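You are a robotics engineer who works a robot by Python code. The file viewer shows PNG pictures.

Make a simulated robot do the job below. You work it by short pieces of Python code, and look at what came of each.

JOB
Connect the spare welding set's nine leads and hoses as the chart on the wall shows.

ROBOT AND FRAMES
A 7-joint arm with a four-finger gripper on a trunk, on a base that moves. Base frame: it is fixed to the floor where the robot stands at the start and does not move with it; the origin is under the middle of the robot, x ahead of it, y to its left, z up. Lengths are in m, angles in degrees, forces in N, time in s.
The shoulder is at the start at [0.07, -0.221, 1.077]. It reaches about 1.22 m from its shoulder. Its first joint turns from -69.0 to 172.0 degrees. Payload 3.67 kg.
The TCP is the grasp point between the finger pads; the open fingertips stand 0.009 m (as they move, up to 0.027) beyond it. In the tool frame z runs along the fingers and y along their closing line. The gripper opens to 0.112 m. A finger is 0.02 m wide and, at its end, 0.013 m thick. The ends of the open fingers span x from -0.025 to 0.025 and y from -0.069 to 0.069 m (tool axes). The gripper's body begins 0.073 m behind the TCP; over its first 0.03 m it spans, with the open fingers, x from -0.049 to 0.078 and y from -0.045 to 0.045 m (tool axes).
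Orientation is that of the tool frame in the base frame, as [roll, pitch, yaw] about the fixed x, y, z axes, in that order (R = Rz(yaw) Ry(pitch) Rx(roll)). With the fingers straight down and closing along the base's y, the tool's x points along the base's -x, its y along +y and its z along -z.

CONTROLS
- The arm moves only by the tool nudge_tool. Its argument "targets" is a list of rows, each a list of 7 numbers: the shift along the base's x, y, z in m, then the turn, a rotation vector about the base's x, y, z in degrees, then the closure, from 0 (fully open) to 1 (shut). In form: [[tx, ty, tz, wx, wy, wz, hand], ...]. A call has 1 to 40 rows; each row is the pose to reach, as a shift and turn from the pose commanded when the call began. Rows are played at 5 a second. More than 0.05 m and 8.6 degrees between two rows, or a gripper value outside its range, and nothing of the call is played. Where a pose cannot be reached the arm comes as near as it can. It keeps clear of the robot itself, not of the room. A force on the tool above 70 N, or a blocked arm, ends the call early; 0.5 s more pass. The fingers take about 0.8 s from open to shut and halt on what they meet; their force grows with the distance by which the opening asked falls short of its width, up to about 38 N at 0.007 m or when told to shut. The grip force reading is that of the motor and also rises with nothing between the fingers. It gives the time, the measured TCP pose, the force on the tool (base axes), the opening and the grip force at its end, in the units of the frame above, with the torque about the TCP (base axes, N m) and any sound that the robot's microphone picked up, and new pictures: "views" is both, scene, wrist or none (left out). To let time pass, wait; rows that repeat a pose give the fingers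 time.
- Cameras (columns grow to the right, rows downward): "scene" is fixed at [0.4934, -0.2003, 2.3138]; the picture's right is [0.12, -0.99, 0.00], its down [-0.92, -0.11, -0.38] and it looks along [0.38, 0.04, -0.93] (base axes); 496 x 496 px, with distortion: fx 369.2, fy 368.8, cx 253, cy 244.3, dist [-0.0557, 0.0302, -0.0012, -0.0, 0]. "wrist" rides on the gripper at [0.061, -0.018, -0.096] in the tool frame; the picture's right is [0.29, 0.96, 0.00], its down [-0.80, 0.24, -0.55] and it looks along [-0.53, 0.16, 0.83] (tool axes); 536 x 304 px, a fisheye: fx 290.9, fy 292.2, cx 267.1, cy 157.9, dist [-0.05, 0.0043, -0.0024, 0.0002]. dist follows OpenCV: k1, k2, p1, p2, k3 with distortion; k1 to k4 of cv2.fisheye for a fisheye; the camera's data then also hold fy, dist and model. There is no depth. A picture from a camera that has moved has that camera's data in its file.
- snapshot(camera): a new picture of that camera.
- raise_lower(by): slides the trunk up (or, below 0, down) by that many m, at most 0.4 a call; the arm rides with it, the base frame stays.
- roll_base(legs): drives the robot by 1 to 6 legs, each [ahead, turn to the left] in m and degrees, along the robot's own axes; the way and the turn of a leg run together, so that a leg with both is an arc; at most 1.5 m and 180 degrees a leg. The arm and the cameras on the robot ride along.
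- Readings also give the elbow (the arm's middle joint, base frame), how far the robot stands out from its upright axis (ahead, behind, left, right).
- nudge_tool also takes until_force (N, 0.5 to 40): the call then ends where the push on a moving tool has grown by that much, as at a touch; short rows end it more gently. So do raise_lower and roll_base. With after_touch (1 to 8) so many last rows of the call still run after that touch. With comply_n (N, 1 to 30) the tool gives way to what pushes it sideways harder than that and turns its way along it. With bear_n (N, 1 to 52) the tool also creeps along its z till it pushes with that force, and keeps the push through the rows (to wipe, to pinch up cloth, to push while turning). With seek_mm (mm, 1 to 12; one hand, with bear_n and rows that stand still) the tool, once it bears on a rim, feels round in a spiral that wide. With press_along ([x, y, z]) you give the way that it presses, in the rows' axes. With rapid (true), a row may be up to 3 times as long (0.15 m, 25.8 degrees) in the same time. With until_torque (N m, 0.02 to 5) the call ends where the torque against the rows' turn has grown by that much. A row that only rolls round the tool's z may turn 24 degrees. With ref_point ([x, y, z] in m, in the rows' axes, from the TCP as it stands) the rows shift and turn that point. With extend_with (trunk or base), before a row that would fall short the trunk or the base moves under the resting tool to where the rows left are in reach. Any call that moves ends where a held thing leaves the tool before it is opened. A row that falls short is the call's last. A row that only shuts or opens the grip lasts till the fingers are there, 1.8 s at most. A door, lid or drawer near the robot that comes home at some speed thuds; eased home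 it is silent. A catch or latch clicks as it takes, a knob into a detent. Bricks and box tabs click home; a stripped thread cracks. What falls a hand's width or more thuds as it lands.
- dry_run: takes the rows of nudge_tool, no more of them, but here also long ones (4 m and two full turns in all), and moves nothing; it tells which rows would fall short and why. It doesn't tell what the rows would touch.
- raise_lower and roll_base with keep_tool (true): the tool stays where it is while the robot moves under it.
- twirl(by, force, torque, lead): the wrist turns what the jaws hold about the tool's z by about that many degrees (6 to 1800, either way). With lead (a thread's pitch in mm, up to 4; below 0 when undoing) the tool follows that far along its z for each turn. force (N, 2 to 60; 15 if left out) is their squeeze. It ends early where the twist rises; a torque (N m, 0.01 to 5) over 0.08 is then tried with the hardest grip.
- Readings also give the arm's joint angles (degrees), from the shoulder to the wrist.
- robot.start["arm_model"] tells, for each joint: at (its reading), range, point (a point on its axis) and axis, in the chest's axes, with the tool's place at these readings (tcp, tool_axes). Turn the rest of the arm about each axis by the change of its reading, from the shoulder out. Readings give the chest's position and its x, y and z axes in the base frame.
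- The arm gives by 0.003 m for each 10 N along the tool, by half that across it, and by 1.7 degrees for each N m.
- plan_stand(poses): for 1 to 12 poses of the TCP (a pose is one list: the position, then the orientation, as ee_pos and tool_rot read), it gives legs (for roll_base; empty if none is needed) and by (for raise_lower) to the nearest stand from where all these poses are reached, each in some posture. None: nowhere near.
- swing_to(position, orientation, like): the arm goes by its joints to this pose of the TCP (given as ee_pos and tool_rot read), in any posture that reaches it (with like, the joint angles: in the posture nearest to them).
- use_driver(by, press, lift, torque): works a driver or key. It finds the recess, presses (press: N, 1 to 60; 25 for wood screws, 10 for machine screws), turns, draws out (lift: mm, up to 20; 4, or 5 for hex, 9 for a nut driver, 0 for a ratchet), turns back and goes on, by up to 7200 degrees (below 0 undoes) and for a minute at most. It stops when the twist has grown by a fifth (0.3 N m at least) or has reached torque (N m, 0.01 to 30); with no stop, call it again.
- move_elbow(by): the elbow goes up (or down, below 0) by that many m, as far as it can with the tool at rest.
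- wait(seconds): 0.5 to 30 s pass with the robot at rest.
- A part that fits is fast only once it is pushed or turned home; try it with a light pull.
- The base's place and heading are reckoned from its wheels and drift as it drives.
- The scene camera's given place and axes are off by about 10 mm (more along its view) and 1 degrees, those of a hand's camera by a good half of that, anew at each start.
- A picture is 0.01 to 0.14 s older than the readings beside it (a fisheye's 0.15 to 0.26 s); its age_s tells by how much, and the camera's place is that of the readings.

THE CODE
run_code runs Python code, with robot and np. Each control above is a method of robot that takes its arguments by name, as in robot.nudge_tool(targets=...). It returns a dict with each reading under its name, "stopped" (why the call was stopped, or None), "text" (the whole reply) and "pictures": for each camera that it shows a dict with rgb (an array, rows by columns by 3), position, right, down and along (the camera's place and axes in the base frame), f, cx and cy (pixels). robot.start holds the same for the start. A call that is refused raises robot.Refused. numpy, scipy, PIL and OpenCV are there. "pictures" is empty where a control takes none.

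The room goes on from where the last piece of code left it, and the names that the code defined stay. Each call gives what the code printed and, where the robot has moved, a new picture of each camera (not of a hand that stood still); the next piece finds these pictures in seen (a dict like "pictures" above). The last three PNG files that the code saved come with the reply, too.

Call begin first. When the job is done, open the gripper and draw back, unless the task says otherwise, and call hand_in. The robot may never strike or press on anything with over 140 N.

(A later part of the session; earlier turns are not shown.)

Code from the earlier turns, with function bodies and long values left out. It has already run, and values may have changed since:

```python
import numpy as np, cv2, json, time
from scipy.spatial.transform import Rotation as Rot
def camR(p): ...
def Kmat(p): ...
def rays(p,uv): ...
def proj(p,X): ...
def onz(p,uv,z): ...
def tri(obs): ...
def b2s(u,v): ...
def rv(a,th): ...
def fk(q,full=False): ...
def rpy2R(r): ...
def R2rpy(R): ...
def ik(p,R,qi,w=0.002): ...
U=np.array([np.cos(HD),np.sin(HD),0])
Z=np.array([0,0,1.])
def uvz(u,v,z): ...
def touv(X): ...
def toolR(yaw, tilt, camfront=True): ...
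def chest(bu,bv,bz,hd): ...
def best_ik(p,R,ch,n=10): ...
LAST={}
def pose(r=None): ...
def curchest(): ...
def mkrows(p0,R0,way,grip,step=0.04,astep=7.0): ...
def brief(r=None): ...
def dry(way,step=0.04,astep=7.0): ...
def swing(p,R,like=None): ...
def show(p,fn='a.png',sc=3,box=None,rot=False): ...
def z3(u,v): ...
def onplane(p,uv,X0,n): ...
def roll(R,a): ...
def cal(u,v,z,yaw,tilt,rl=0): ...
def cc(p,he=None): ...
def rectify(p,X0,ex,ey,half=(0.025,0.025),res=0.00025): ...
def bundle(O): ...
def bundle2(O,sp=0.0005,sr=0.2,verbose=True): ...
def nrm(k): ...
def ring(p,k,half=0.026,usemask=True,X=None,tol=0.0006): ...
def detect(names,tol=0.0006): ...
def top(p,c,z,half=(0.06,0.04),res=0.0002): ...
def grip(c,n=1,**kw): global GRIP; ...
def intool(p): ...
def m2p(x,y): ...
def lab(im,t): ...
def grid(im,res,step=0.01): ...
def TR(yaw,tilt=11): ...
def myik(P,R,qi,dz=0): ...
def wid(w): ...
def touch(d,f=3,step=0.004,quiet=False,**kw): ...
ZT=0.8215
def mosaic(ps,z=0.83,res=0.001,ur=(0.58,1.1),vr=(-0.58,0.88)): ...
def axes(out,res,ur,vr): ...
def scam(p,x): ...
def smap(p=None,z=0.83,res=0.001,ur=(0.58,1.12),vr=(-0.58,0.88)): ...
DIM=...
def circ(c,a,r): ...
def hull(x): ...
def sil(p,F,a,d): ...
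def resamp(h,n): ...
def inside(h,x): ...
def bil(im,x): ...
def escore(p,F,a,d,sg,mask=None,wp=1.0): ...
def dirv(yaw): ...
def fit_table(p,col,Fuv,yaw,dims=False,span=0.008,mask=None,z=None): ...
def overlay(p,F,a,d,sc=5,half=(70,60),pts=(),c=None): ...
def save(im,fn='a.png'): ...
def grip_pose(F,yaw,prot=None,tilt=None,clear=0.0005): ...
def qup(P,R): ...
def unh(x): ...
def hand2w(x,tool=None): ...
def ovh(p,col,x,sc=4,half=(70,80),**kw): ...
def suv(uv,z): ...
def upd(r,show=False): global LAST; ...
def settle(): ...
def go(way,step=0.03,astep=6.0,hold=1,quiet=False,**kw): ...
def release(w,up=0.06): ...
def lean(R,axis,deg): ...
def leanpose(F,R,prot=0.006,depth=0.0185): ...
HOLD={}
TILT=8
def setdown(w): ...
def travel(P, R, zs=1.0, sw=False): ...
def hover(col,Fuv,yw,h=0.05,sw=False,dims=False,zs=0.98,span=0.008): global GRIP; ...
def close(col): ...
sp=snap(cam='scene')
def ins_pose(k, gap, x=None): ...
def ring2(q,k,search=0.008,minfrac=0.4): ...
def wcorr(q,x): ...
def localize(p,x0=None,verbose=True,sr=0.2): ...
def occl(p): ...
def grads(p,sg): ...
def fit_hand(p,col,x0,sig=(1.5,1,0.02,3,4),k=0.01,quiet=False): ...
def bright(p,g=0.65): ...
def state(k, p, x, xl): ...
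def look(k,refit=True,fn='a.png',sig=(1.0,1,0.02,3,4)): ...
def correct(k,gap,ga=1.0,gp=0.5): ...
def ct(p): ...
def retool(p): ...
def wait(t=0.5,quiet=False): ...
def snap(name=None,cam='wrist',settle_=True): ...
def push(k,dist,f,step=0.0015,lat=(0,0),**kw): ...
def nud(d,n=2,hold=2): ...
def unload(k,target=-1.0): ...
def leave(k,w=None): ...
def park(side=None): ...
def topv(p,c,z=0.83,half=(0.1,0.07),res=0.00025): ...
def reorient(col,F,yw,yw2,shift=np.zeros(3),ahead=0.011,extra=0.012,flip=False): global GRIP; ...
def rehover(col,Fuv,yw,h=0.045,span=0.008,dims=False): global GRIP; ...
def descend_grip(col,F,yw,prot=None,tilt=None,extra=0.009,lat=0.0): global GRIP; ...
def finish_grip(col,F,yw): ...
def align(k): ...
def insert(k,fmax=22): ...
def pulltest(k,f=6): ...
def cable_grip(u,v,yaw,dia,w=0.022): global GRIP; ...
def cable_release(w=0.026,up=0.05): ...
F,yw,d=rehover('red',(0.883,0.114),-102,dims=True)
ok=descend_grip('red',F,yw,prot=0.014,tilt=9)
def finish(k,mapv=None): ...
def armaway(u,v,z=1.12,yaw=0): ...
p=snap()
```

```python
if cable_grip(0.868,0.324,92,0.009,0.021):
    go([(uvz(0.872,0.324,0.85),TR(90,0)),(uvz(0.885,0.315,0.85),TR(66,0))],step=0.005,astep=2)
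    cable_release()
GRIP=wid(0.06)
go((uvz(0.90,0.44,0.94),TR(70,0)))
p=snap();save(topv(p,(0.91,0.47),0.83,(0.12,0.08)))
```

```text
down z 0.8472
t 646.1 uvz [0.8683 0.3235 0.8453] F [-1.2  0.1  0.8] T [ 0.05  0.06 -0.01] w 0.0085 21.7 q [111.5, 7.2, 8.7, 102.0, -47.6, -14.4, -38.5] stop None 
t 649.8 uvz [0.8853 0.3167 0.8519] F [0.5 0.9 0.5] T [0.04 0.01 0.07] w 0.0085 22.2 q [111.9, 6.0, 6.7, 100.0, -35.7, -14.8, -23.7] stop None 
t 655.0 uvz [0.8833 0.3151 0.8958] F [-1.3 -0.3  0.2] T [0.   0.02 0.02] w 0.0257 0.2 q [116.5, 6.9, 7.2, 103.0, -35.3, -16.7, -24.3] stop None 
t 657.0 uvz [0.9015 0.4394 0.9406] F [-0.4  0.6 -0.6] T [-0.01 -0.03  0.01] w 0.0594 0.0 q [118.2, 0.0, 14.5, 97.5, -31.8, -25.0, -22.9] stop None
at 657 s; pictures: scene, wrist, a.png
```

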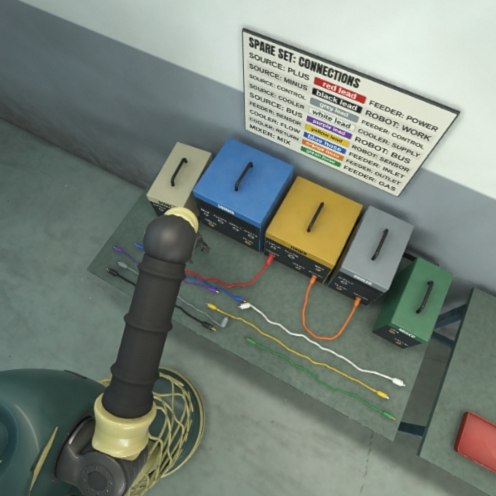

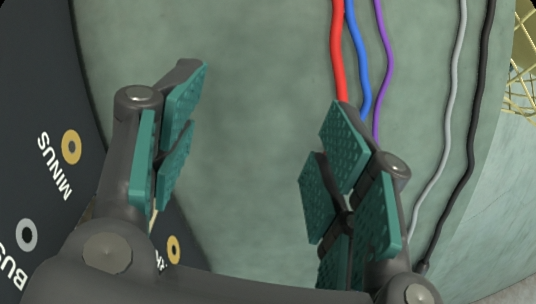

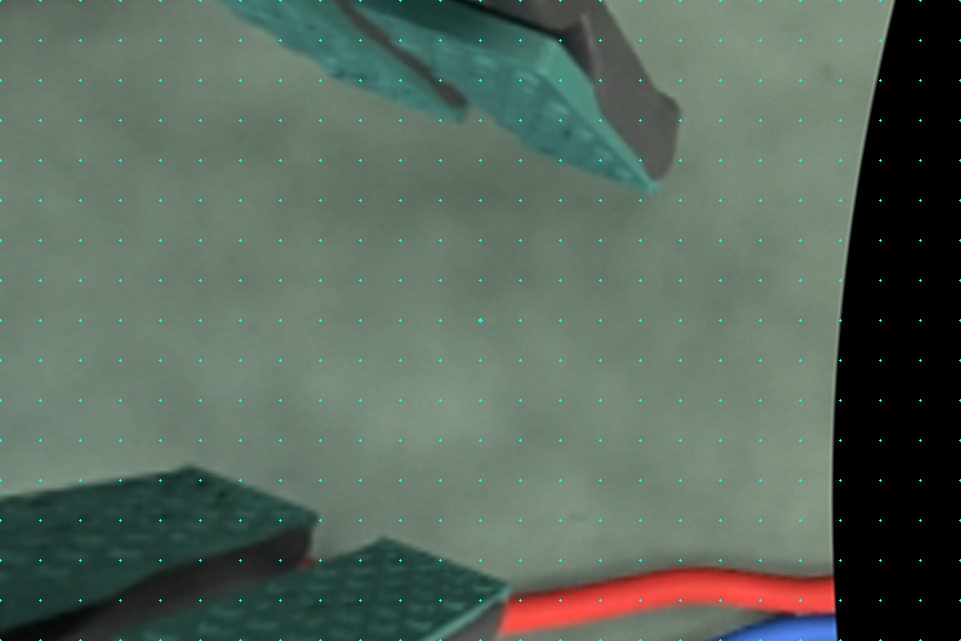

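```python
F,yw,d=rehover('red',(0.845,0.54),72,span=0.012)
p=snap();save(topv(p,(0.84,0.51),0.828,(0.08,0.05)),'b.png')
```

```text
t 659.5 uvz [0.8314 0.5032 0.8958] F [ 0.   0.  -0.2] T [ 0.    0.04 -0.02] w 0.0447 0.1 q [116.2, -5.7, 15.0, 103.8, -31.7, -8.9, -18.9] stop None 
fit red F [0.8477 0.5405 0.8324] yaw 69.9 score 4.73
at 660 s; pictures: scene, wrist, a.png, b.png
```

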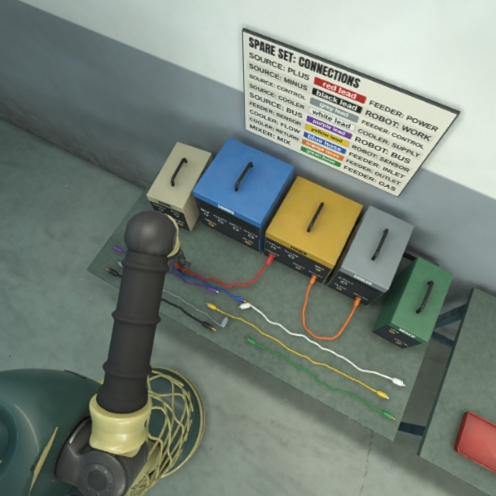

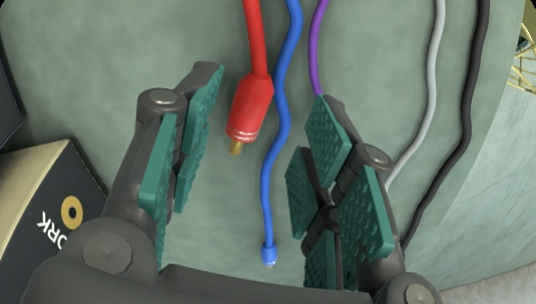

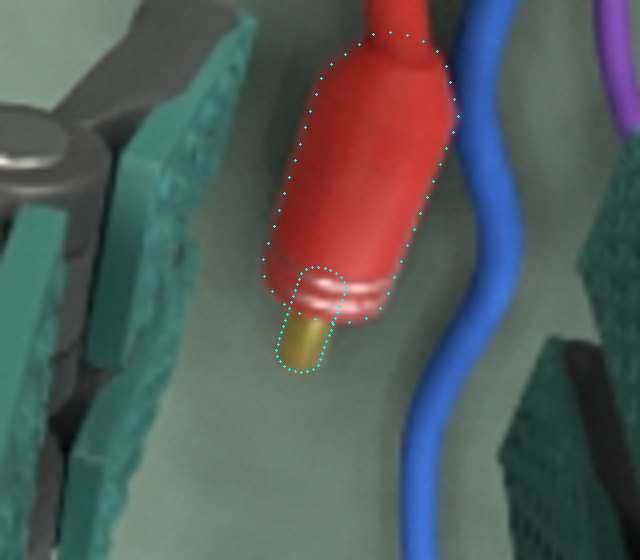

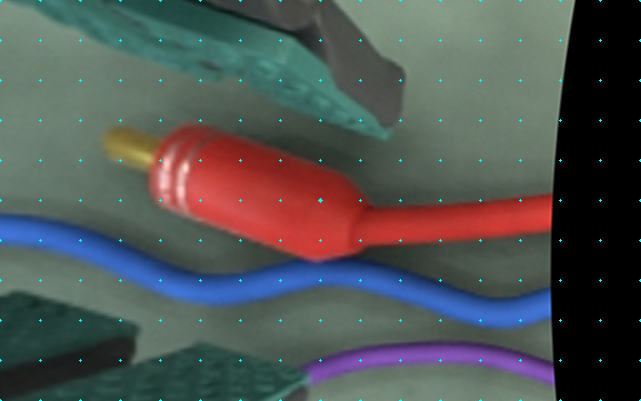

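```python
def high_grip_move(col,F,yw,Fto,yw2,prot=None,tilt=None,zc=0.008):
    global GRIP
    tilt=TILT if tilt is None else tilt;D=2*DIM[col][0];GRIP=wid(D+0.009)
    P,R=grip_pose(F,yw,prot,0);P[2]=ZT+0.025+zc
    go((P+Z*0.02,R),step=0.012,quiet=True,until_force=6)
    r=touch(P-Z*0.002-pose()[0],3,0.002,quiet=True);settle();print('tips at %.1f'%((pose()[0][2]-ZT-0.025)*1000),r['stopped'] is not None)
    if r['stopped']: nud(Z*0.001)
    grip(wid(D+0.001),1);grip(wid(D-0.003),2);wait(0.5,True);print('w',LAST['grip_width'],LAST['gripper_force'])
    dz=pose()[0][2];P2,R2=grip_pose(Fto,yw2,prot,0);P2[2]=dz+0.001
    go((P2,R2),step=0.006,astep=2,quiet=True)
    grip(wid(D+0.004),2)
    P3,R3=grip_pose(Fto,yw2,prot,tilt);go((P3+Z*0.005,R3),step=0.003,astep=2,quiet=True)
    r=touch(-Z*0.009,3,0.0015,quiet=True);settle();e=pose()[0]-P3;print('down err',(touv(e)*1000).round(1),r['stopped'] is not None)
    return e[2]<0.0028
Fto=uvz(0.895,0.525,0.83)
ok=high_grip_move('red',F,74,Fto,68,prot=0.014,tilt=9)
p=snap();F,yw,d=fit_table(p,'red',(0.895,0.525),68);save(overlay(p,F,dirv(yw),d,4,(80,80)))
print((F-pose()[0])@dirv(68))
```

```text
tips at 9.3 True
w 0.0214 11.2
down err [0.  0.5 0.8] True
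fit red F [0.8982 0.5228 0.8324] yaw 59.1 score 4.33 
0.04083571089800598
at 678 s; pictures: scene, wrist, a.png
```

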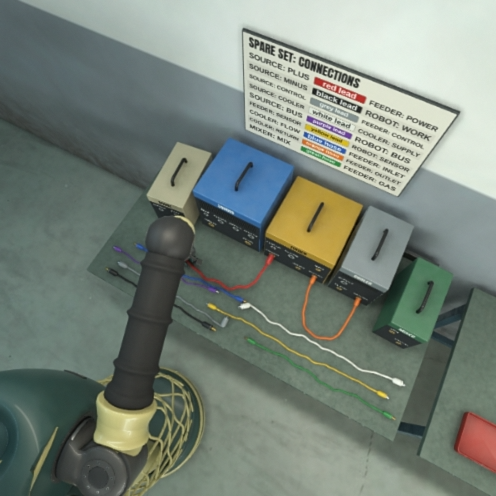

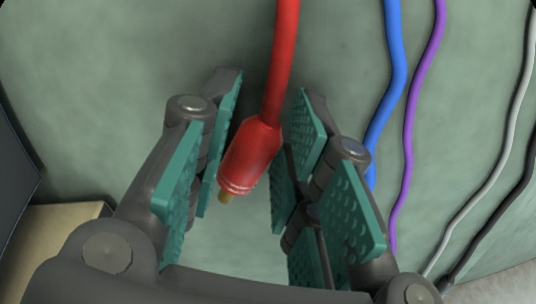

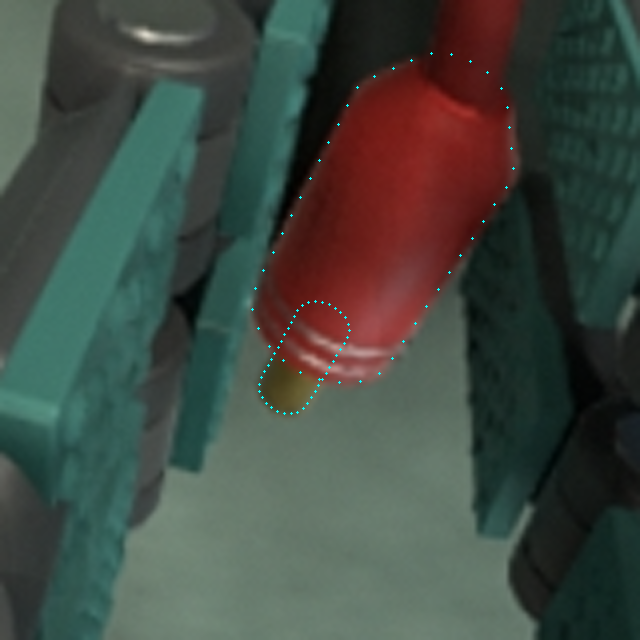

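```python
ok=finish_grip('red',F,66)
P,R=ins_pose('S_PLUS',0.025)
go([(pose()[0]+Z*0.045+U*0.02,TR(58,9)),(uvz(0.95,0.39,0.90),TR(28,9)),(P,R)],step=0.012,astep=4)
align('S_PLUS')
```

```text
fit red F [0.8982 0.5228 0.8324] yaw 59.2 score 4.35 
w 0.0216 36.5 rose -0.5
hand [ 26.96  -0.21 -18.09  -0.01   0.1 ] score 3.86
x0 [ 25.7   0.  -18.1   0.    0. ] hm -20.0 tilt 9.0
t 686.8 uvz [0.9725 0.2846 0.8939] F [-0.6  0.6 -0.1] T [-0.    0.01 -0.07] w 0.0216 37.0 q [114.8, 1.7, -1.6, 95.8, -3.8, -9.9, 11.6] stop None 
hand [ 27.59  -0.35 -18.09  -1.04   0.64] score 4.23
loc [-0.9  1.9 -1.2] ['R_WORK', 'S_MINUS', 'F_SENSOR', 'S_PLUS'] | tip(in,left,up) mm [-25.4   1.5  -1.4] yaw,pitch [ 0.7 -0.7]
hand [ 27.57  -0.35 -18.09  -0.53   0.65] score 4.21
loc [-1.7  1.6 -1.6] ['S_MINUS', 'F_SENSOR', 'S_PLUS'] | tip(in,left,up) mm [-7.5  0.5 -0.8] yaw,pitch [ 0.2 -0.4]
hand [ 27.61  -0.38 -18.09  -0.16   0.68] score 4.22
loc [-1.3  1.5 -1.9] ['S_MINUS', 'F_SENSOR', 'S_PLUS'] | tip(in,left,up) mm [-4.6 -0.1  0.7] yaw,pitch [-0.2  0.2]
hand [ 27.55  -0.36 -18.09  -0.51   0.65] score 4.18
loc [-0.5  1.4 -1.6] ['S_MINUS', 'F_SENSOR', 'S_PLUS'] | tip(in,left,up) mm [-5.2 -1.  -0.1] yaw,pitch [-0.2 -0.2]
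t 690.7 uvz [0.9919 0.2838 0.8955] F [ 0.  0. -1.] T [ 0.04 -0.01 -0.02] w 0.0216 37.3 q [113.9, 1.8, -1.8, 92.8, -3.4, -12.0, 11.9] stop None
at 691 s; pictures: scene, wrist, a.png
```

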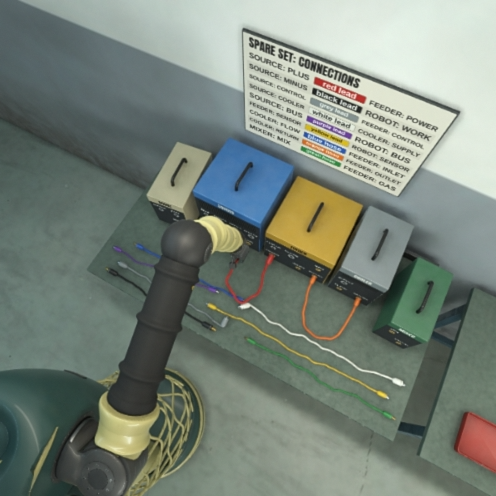

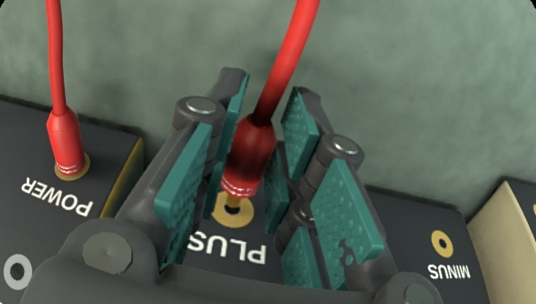

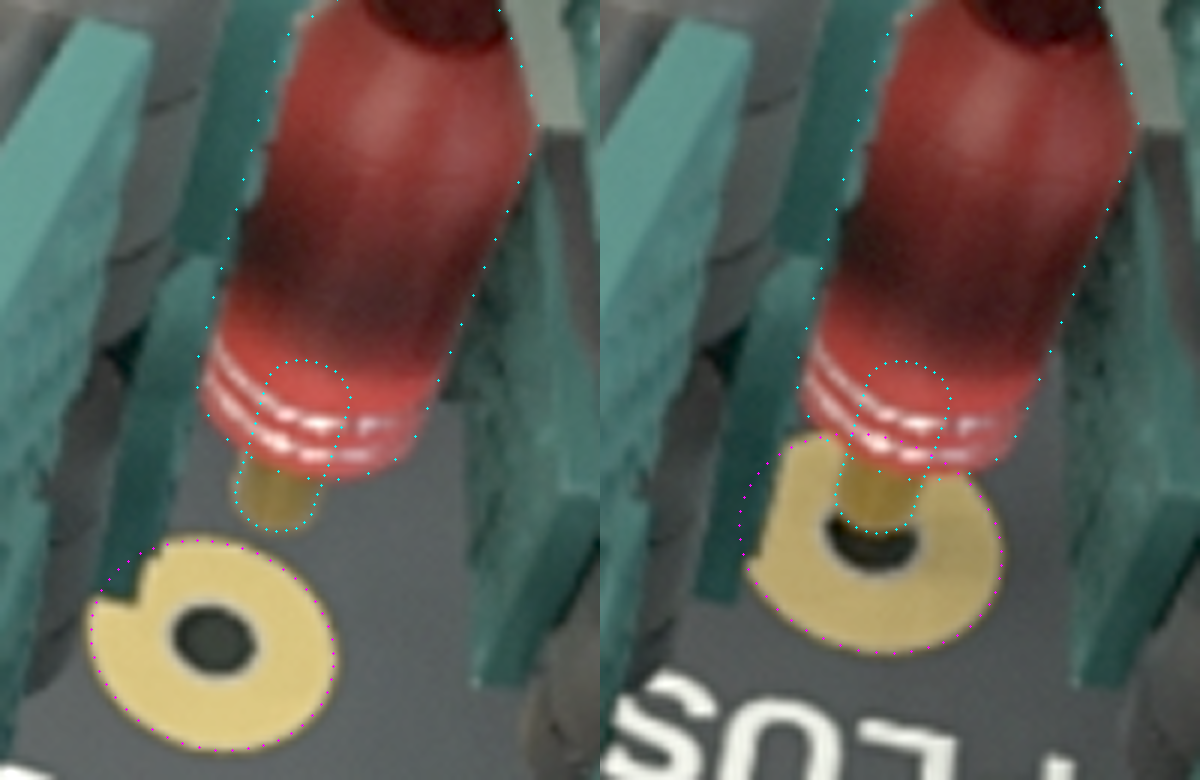

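```python
def insert(k,fmax=26):
    n,l=nrm(k);Lp=DIM[HOLD['col']][5];t,an=HOLD['st'];settle();p0=pose()[0];d0=t[0]/1000
    depth=lambda:d0+(pose()[0]-p0)@n
    dist=-d0+Lp*0.8;N=int(np.ceil(dist/0.0015));lat=-(l*t[1]+Z*t[2])/1000*0.8
    rows=[[*(float(x) for x in n*dist*i/N+lat*min(1,i/2)),0,0,0,GRIP] for i in range(1,N+1)]
    r=upd(robot.nudge_tool(targets=rows,until_force=6));sn='heard' in r;wait(0.5,True);print('depth %.1f'%(depth()*1000),touv(LAST['force']).round(1),r.get('heard'))
    if depth()<0.003: print('NOT IN');look(k,refit=False);return False
    for i in range(3):
        f0=-np.array(LAST['force'])@n
        r=touch(n*(max(0,Lp-depth())+(0.006 if i==0 else 0.003)),max(3,fmax-max(f0,0)),0.001,quiet=True);sn=sn or 'heard' in r;hd=r.get('heard');wait(0.5,True)
        print('depth %.1f of %.1f'%(depth()*1000,Lp*1000),'F',touv(LAST['force']).round(1),'T',touv(LAST['torque']).round(2),'heard',hd,'stop' if r['stopped'] else '')
        if sn or r['stopped']: break
    look(k,refit=False)
    return sn
if finish('S_PLUS'): armaway(0.85,-0.25)
```

```text
depth 8.6 [ 3.4  2.1 -0.5] None
depth 18.0 of 18.1 F [-12.2   0.7   1.2] T [0.02 0.12 0.  ] heard snap 
loc [-1.7  0.  -1.7] ['S_MINUS'] | tip(in,left,up) mm [18.5 -0.1 -0.7] yaw,pitch [-0.2 -0.6]
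pull 11.1 N, moved -1.0 mm
t 714.1 uvz [0.9229 0.2849 0.9937] F [-0.1  0.4 -0.7] T [0.01 0.   0.02] w 0.0391 0.1 q [126.9, 0.4, -1.9, 107.7, -2.7, -10.2, 12.2] stop None
at 720 s; pictures: scene, wrist, a.png, b.png
```

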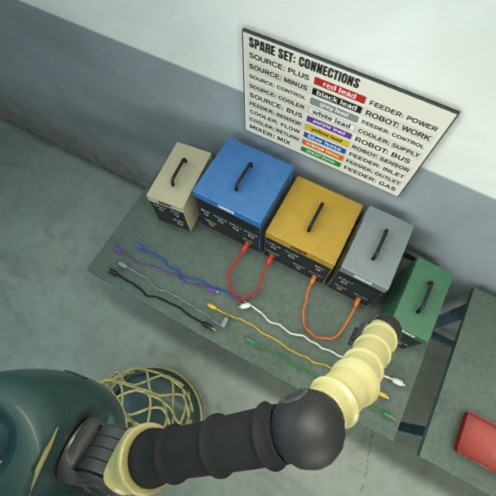

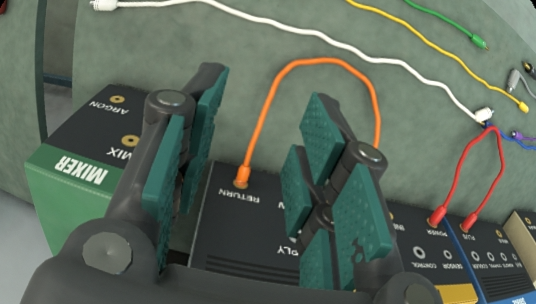

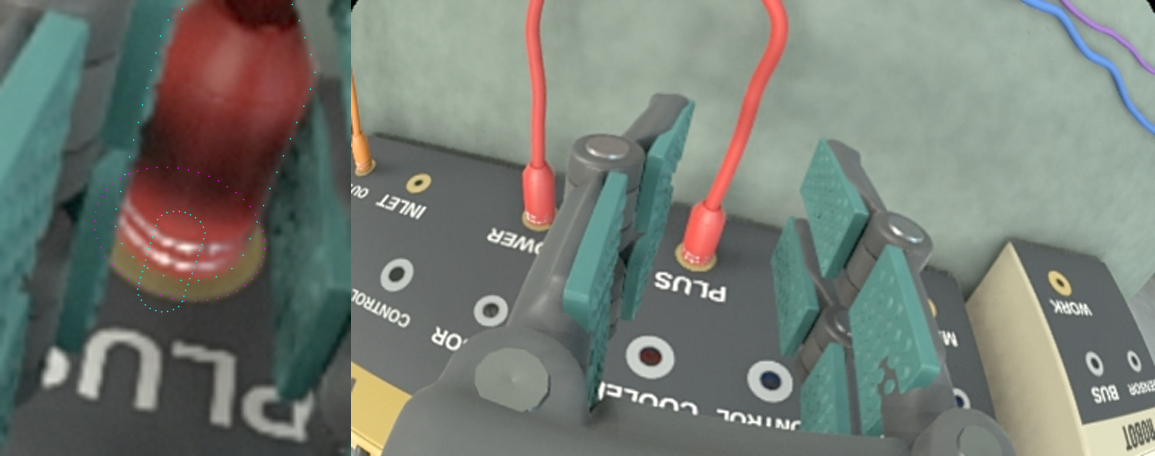

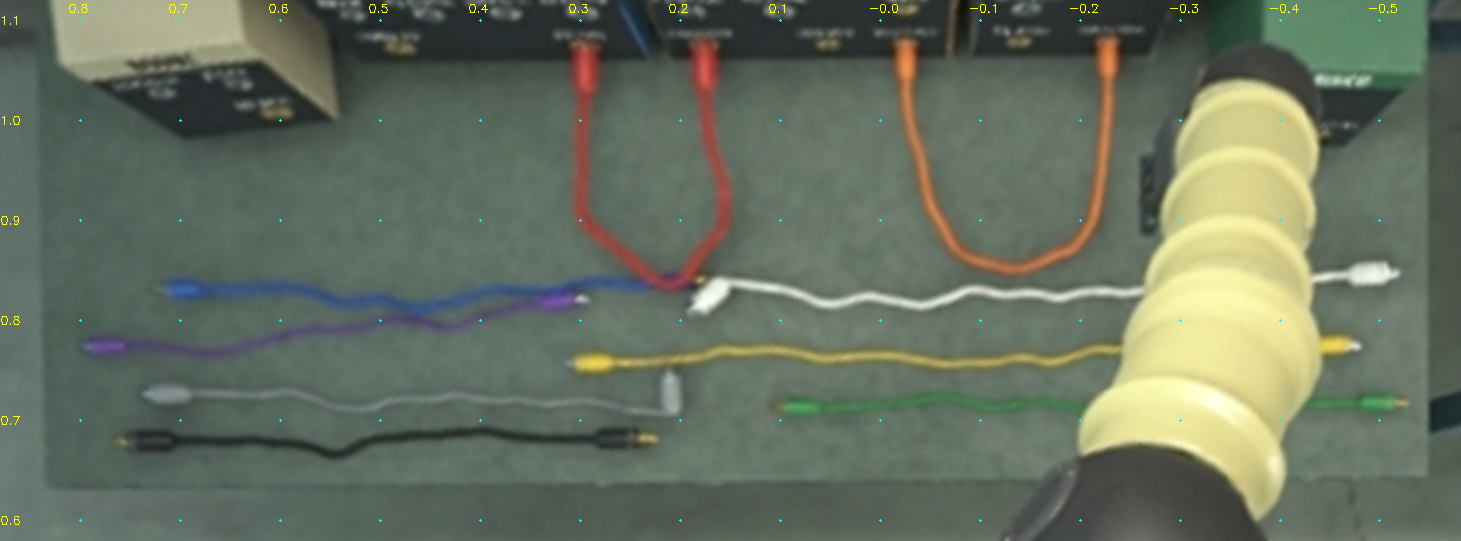

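```python
def glide(P,R,n=32):
    settle();p0,R0=pose();w=Rot.from_matrix(R@R0.T).as_rotvec(degrees=True)
    s_=[(i/n-np.sin(2*np.pi*i/n)/(2*np.pi)) for i in range(1,n+1)]
    r=upd(robot.nudge_tool(targets=[[*(float(x) for x in (P-p0)*t),*(float(x) for x in w*t),GRIP] for t in s_]));wait()
    if r['stopped']: print(r['stopped'])
F,yw,d=hover('blu',(0.831,0.714),90,dims=True)
```

```text
t 731.2 uvz [0.8317 0.673  0.9007] F [-0.6  0.6  0.9] T [0.   0.   0.01] w 0.0442 0.0 q [111.4, -13.0, 24.8, 88.6, -31.9, -22.1, -29.3] stop None 
fit blu F [0.8338 0.7144 0.8295] yaw 89.7 score 4.38 [ 8.4 27.4  8.   4.5  3.1 15.4]
at 731 s; pictures: scene, wrist, a.png
```

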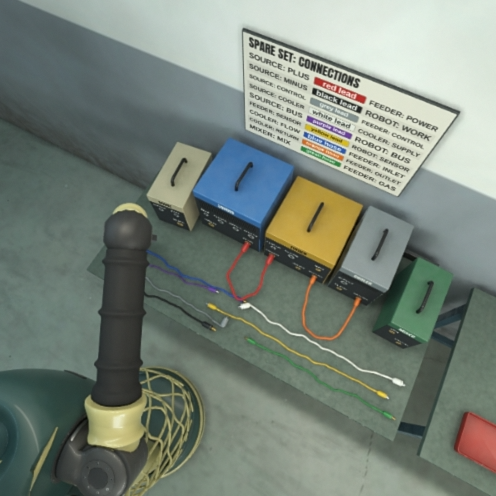

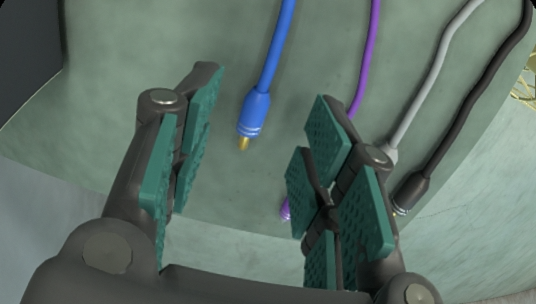

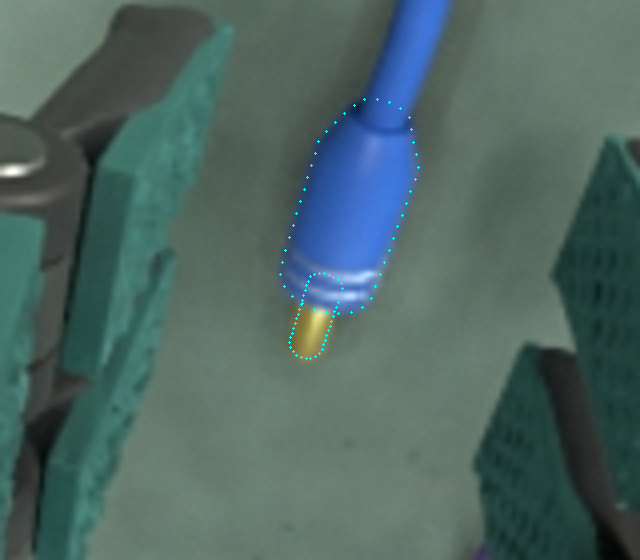

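```python
DIM['blu']=list(DIM['org'])
ok=descend_grip('blu',F,yw,prot=0.012)
if ok:
    go([(uvz(0.84,0.68,0.88),TR(90,8)),(uvz(0.87,0.745,0.93),TR(86,12))],step=0.012,astep=3)
    W=[(uvz(0.89,0.66,1.14),TR(80,28)),(uvz(0.91,0.50,1.29),TR(65,40)),(uvz(0.91,0.40,1.42),TR(45,48))]
    dry(W);go(W,step=0.016,astep=3);wait(2)
sp=snap(cam='scene');show(sp,'a.png',3,(80,130,400,400))
```

```text
down err [ 1.6  0.2 -0.1] touched
fit blu F [0.8327 0.7154 0.8298] yaw 89.8 score 4.00 
w 0.017 37.5 rose 0.3
hand [ 26.08  -0.06 -20.3    0.    -1.04] score 3.57
x0 [ 25.5   0.  -20.3   0.    0. ] hm -20.8 tilt 7.9
t 742.8 uvz [0.8701 0.7449 0.9302] F [ 0.7  0.3 -0.4] T [ 0.02 -0.01  0.  ] w 0.017 37.8 q [109.7, -14.2, 28.3, 79.3, -28.6, -26.3, -28.4] stop None 
every row is in reach
Traceback (most recent call last):
  File "code82", line 7, in <module>
    dry(W);go(W,step=0.016,astep=3);wait(2)
           ~~^^^^^^^^^^^^^^^^^^^^^^
  File "code38", line 22, in go
    assert len(rows)<=40,len(rows)
           ^^^^^^^^^^^^^
AssertionError: 41
at 743 s; pictures: scene, wrist
```

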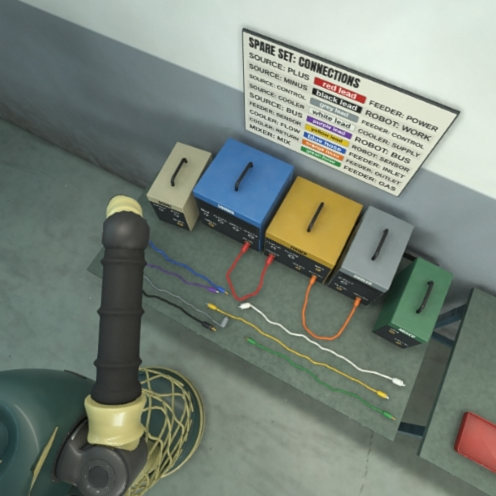

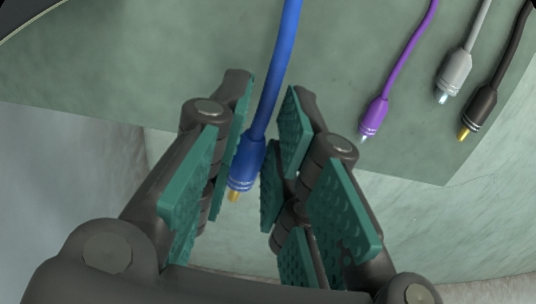

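```python
p=snap();x=fit_hand(p,'blu',HOLD['xg'],sig=(2,1,0.5,15,4))
save(np.hstack([ovh(bright(HOLD['pic']),'blu',HOLD['xg'],5,(50,70)),ovh(bright(p),'blu',HOLD['xg'],5,(50,70)),ovh(bright(p),'blu',x,5,(50,70))]))
```

```text
hand [ 26.09  -0.29 -20.29   0.01  -0.95] score 3.80
at 743 s; pictures: a.png
```

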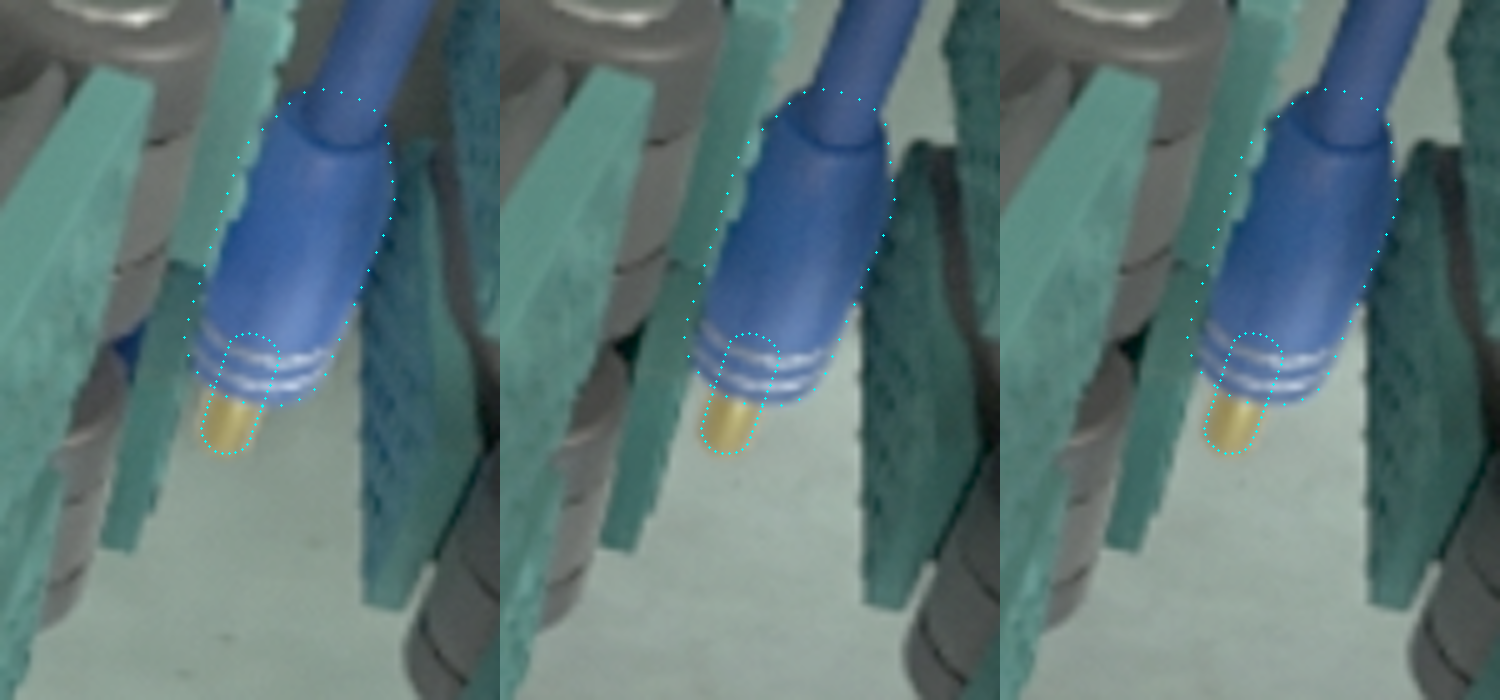

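```python
def go(way,step=0.03,astep=6.0,hold=1,quiet=False,**kw):
    if isinstance(way,tuple): way=[way]
    settle()
    p0,R0=pose(); way=[(np.array(p,float),R0 if R is None else R) for p,R in way]
    while True:
        rows=mkrows(p0,R0,way,GRIP,step,astep); rows+= [rows[-1]]*hold
        if len(rows)<=40: break
        step=min(step*1.1,0.048);astep=min(astep*1.1,8.3);assert step<0.048 or astep<8.3
    r=upd(robot.nudge_tool(targets=rows,**kw));st=r['stopped']
    if st: print('STOPPED',st)
    if 'heard' in r: print('HEARD',r['heard'])
    settle()
    if not quiet or st: brief()
    return r
go(W,step=0.016,astep=3);wait(1)
sa=snap(cam='scene')
dry((uvz(0.89,-0.40,1.42),TR(35,45)))
glide(uvz(0.89,-0.40,1.42),TR(35,45),40);wait(2)
sp=snap(cam='scene');show(np.hstack([sa['rgb'][150:400,100:300],sp['rgb'][200:450,260:460]]),'a.png',3.5)
```

```text
t 752.0 uvz [0.9109 0.4012 1.4207] F [-0.3  0.4 -1.7] T [ 0.05 -0.01  0.  ] w 0.017 37.5 q [162.6, 23.8, 17.0, 118.6, -17.7, -8.0, -17.9] stop None 
t 753.0 uvz [0.9108 0.4012 1.4207] F [-0.9  0.5 -0.1] T [ 0.01 -0.04  0.  ] w 0.017 37.6 q [162.6, 23.8, 17.0, 118.6, -17.7, -8.0, -17.9] stop None 
every row is in reach
t 766.0 uvz [ 0.8892 -0.4023  1.4201] F [-0.1 -0.6 -1.1] T [-0.02 -0.02 -0.03] w 0.017 38.1 q [153.3, 96.4, 64.8, 80.4, -77.1, -90.0, -36.0] stop None 
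t 769.1 uvz [ 0.8901 -0.4024  1.4197] F [-0.5  0.1 -1.1] T [ 0.02 -0.   -0.01] w 0.017 37.9 q [153.4, 96.5, 64.9, 80.7, -77.2, -90.0, -35.8] stop None
at 769 s; pictures: scene, wrist, a.png
```

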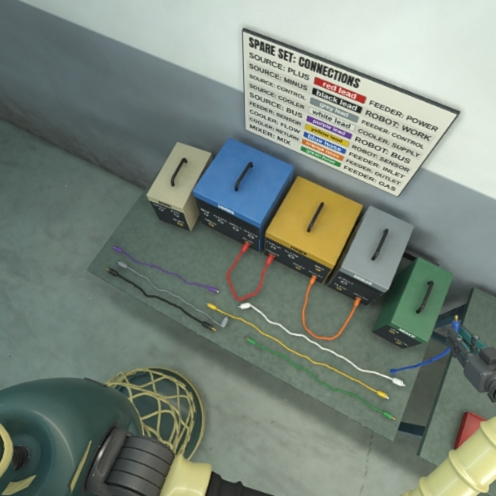

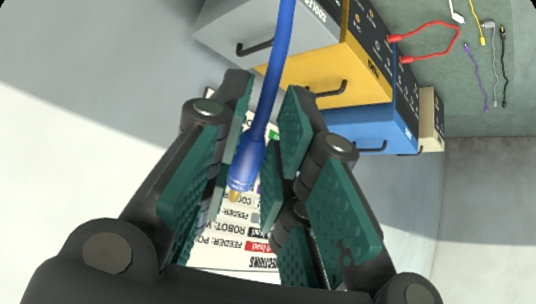

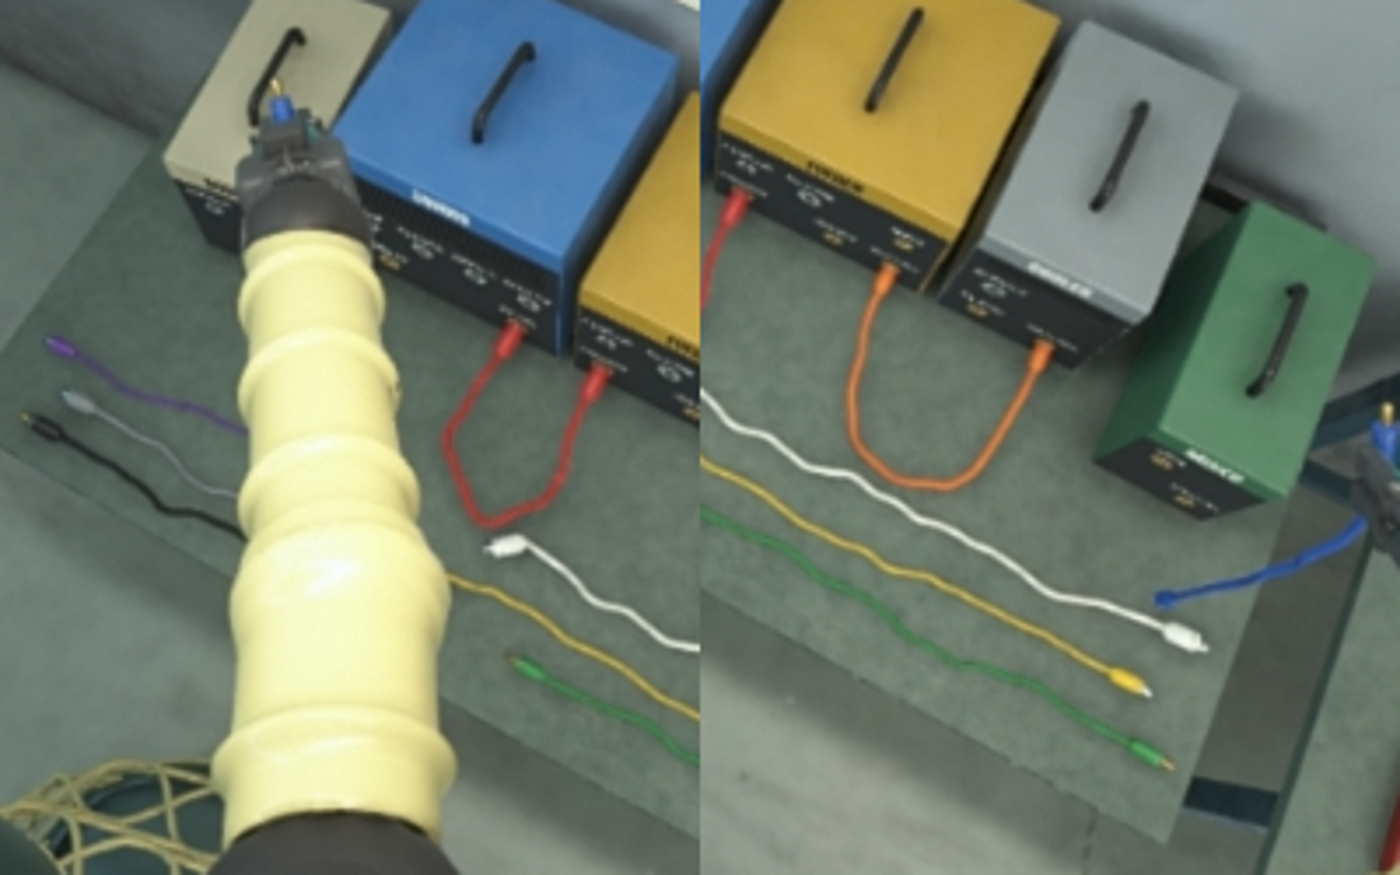

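```python
print(suv((392.5,370.5),0.93))
glide(uvz(0.925,-0.41,1.345),TR(45,42),14);wait(1)
W=[(uvz(0.925,-0.33,1.30),TR(58,38)),(uvz(0.925,-0.18,1.21),TR(70,30)),(uvz(0.925,-0.06,1.08),TR(65,18))]
go(W,step=0.012,astep=3)
sa=smap(vr=(-0.58,0.3))
go([(uvz(0.93,0.02,0.97),TR(45,10)),(uvz(0.945,0.05,0.925),TR(25,8))],step=0.01,astep=3)
save(np.hstack([sa,smap(vr=(-0.58,0.1))]))
```

```text
[ 0.8518 -0.4275  0.93  ]
t 772.7 uvz [ 0.9249 -0.4098  1.3459] F [ 0.4 -0.1 -1.3] T [0.06 0.   0.  ] w 0.017 37.8 q [149.4, 93.2, 57.0, 73.3, -69.4, -87.3, -50.4] stop None 
t 774.7 uvz [ 0.9246 -0.4087  1.3453] F [0.1 0.4 0. ] T [ 0.02 -0.   -0.01] w 0.017 38.0 q [149.5, 93.2, 57.0, 73.6, -69.5, -87.3, -50.1] stop None 
t 788.0 uvz [ 0.9234 -0.0571  1.082 ] F [-0.1 -0.1 -1.1] T [ 0.   -0.03 -0.01] w 0.017 37.9 q [127.0, 80.1, 38.8, 99.2, -73.9, -61.1, -43.1] stop None 
t 794.2 uvz [0.946  0.0471 0.9211] F [-0.9  0.8 -0.6] T [-0.    0.01  0.03] w 0.017 37.8 q [112.0, 58.4, 31.3, 98.5, -85.6, -41.9, 18.9] stop None
at 794 s; pictures: scene, wrist, a.png
```

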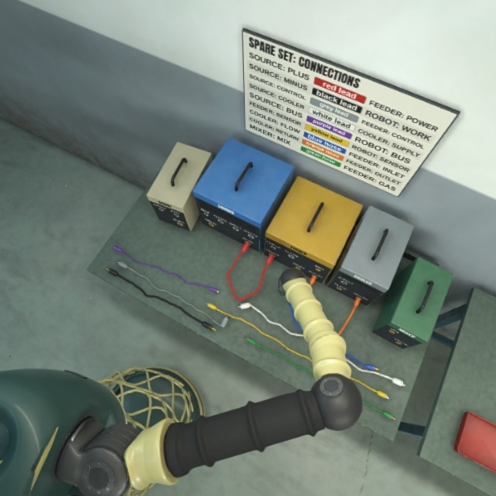

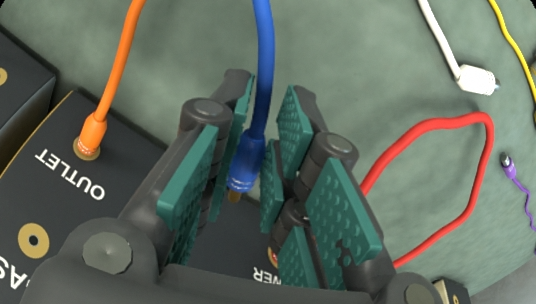

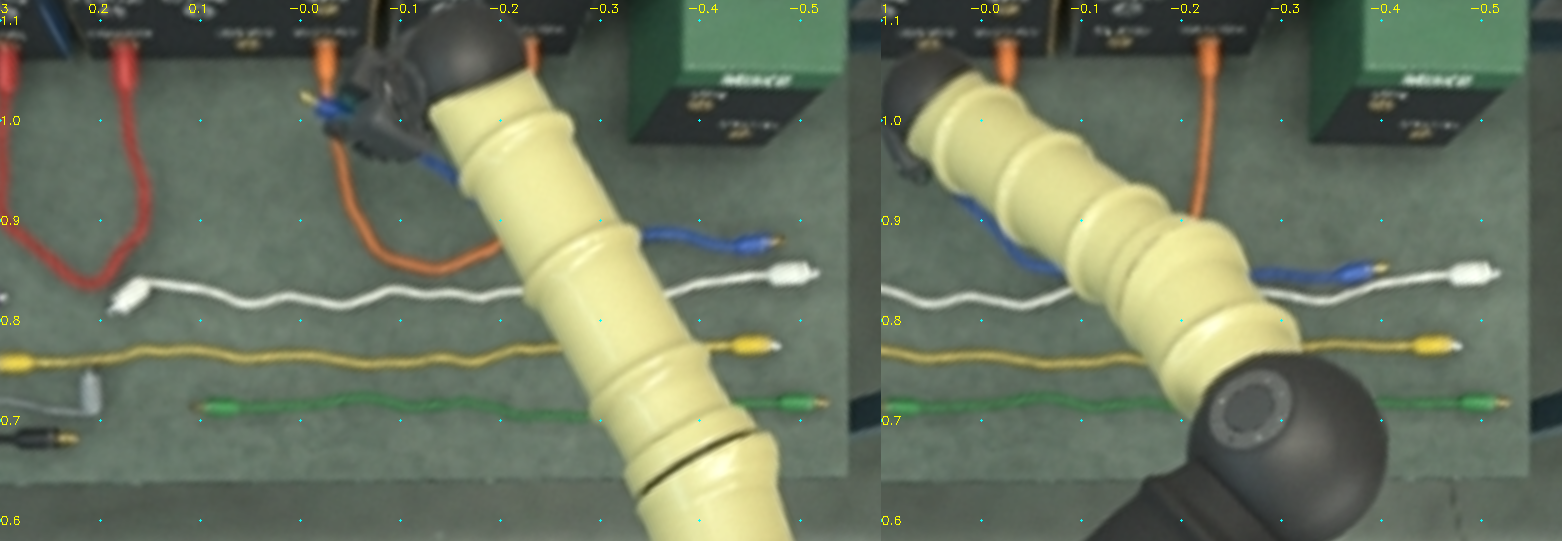

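```python
P,R=ins_pose('F_INLET',0.025)
go((P,R),step=0.008,astep=3)
align('F_INLET')
```

```text
t 797.0 uvz [0.9753 0.0509 0.8987] F [ 0.5 -0.  -1.6] T [-0.03 -0.02  0.04] w 0.017 38.0 q [108.2, 53.3, 31.3, 93.5, -86.2, -40.3, 44.4] stop None 
hand [ 26.38  -0.27 -20.3    1.1    0.01] score 3.97
loc [-2.3  2.4 -2.1] ['F_INLET', 'C_FLOW'] | tip(in,left,up) mm [-27.    2.3   1.7] yaw,pitch [1.1 1.2]
hand [ 26.32  -0.17 -20.3    1.76   0.12] score 4.06
loc [-1.7  2.5 -0.2] ['F_INLET', 'C_FLOW'] | tip(in,left,up) mm [-7.  -0.6  0.1] yaw,pitch [-0.1  1.3]
t 798.7 uvz [0.9954 0.0486 0.8985] F [ 1.3  0.1 -1.2] T [ 0.02 -0.    0.04] w 0.017 38.3 q [106.7, 51.8, 32.4, 89.8, -82.6, -40.9, 42.3] stop None
at 799 s; pictures: scene, wrist, a.png
```

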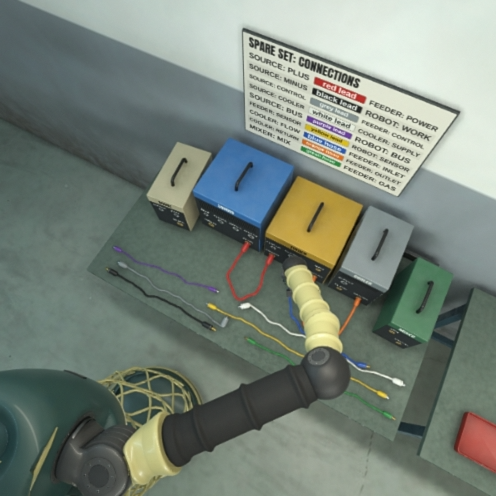

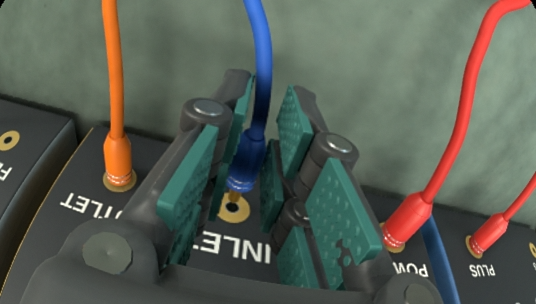

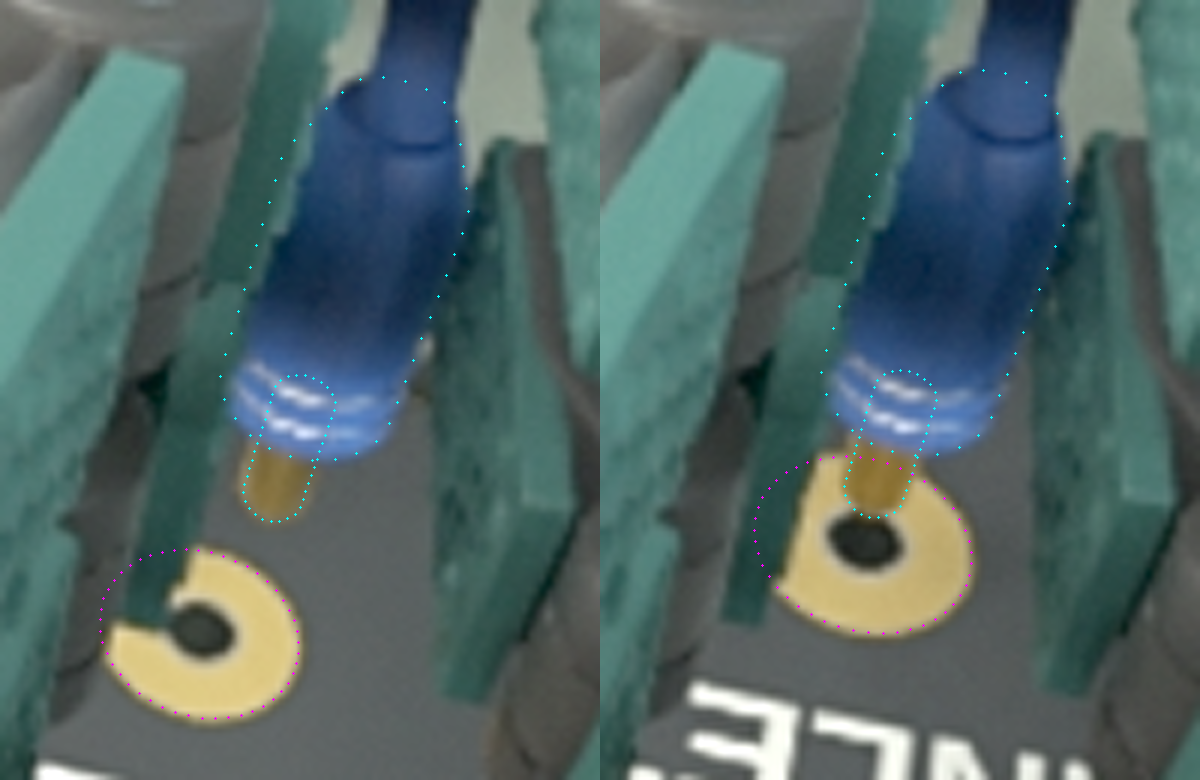

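```python
if finish('F_INLET'): armaway(0.8,0.5)
```

```text
depth 8.6 [ 2.2 -0.6 -1. ] None
depth 15.8 of 15.6 F [-11.1  -0.1   1.6] T [0.01 0.16 0.1 ] heard snap 
loc [-0.8  1.  -2.7] ['C_FLOW'] | tip(in,left,up) mm [16.3 -0.8 -1. ] yaw,pitch [0.  0.8]
pull 8.3 N, moved -0.2 mm
t 819.3 uvz [0.9319 0.0501 0.9999] F [0.  0.  0.1] T [0.02 0.01 0.  ] w 0.0344 0.0 q [122.9, 59.4, 27.5, 104.5, -87.0, -49.3, 47.4] stop None
at 824 s; pictures: scene, wrist, a.png, b.png
```

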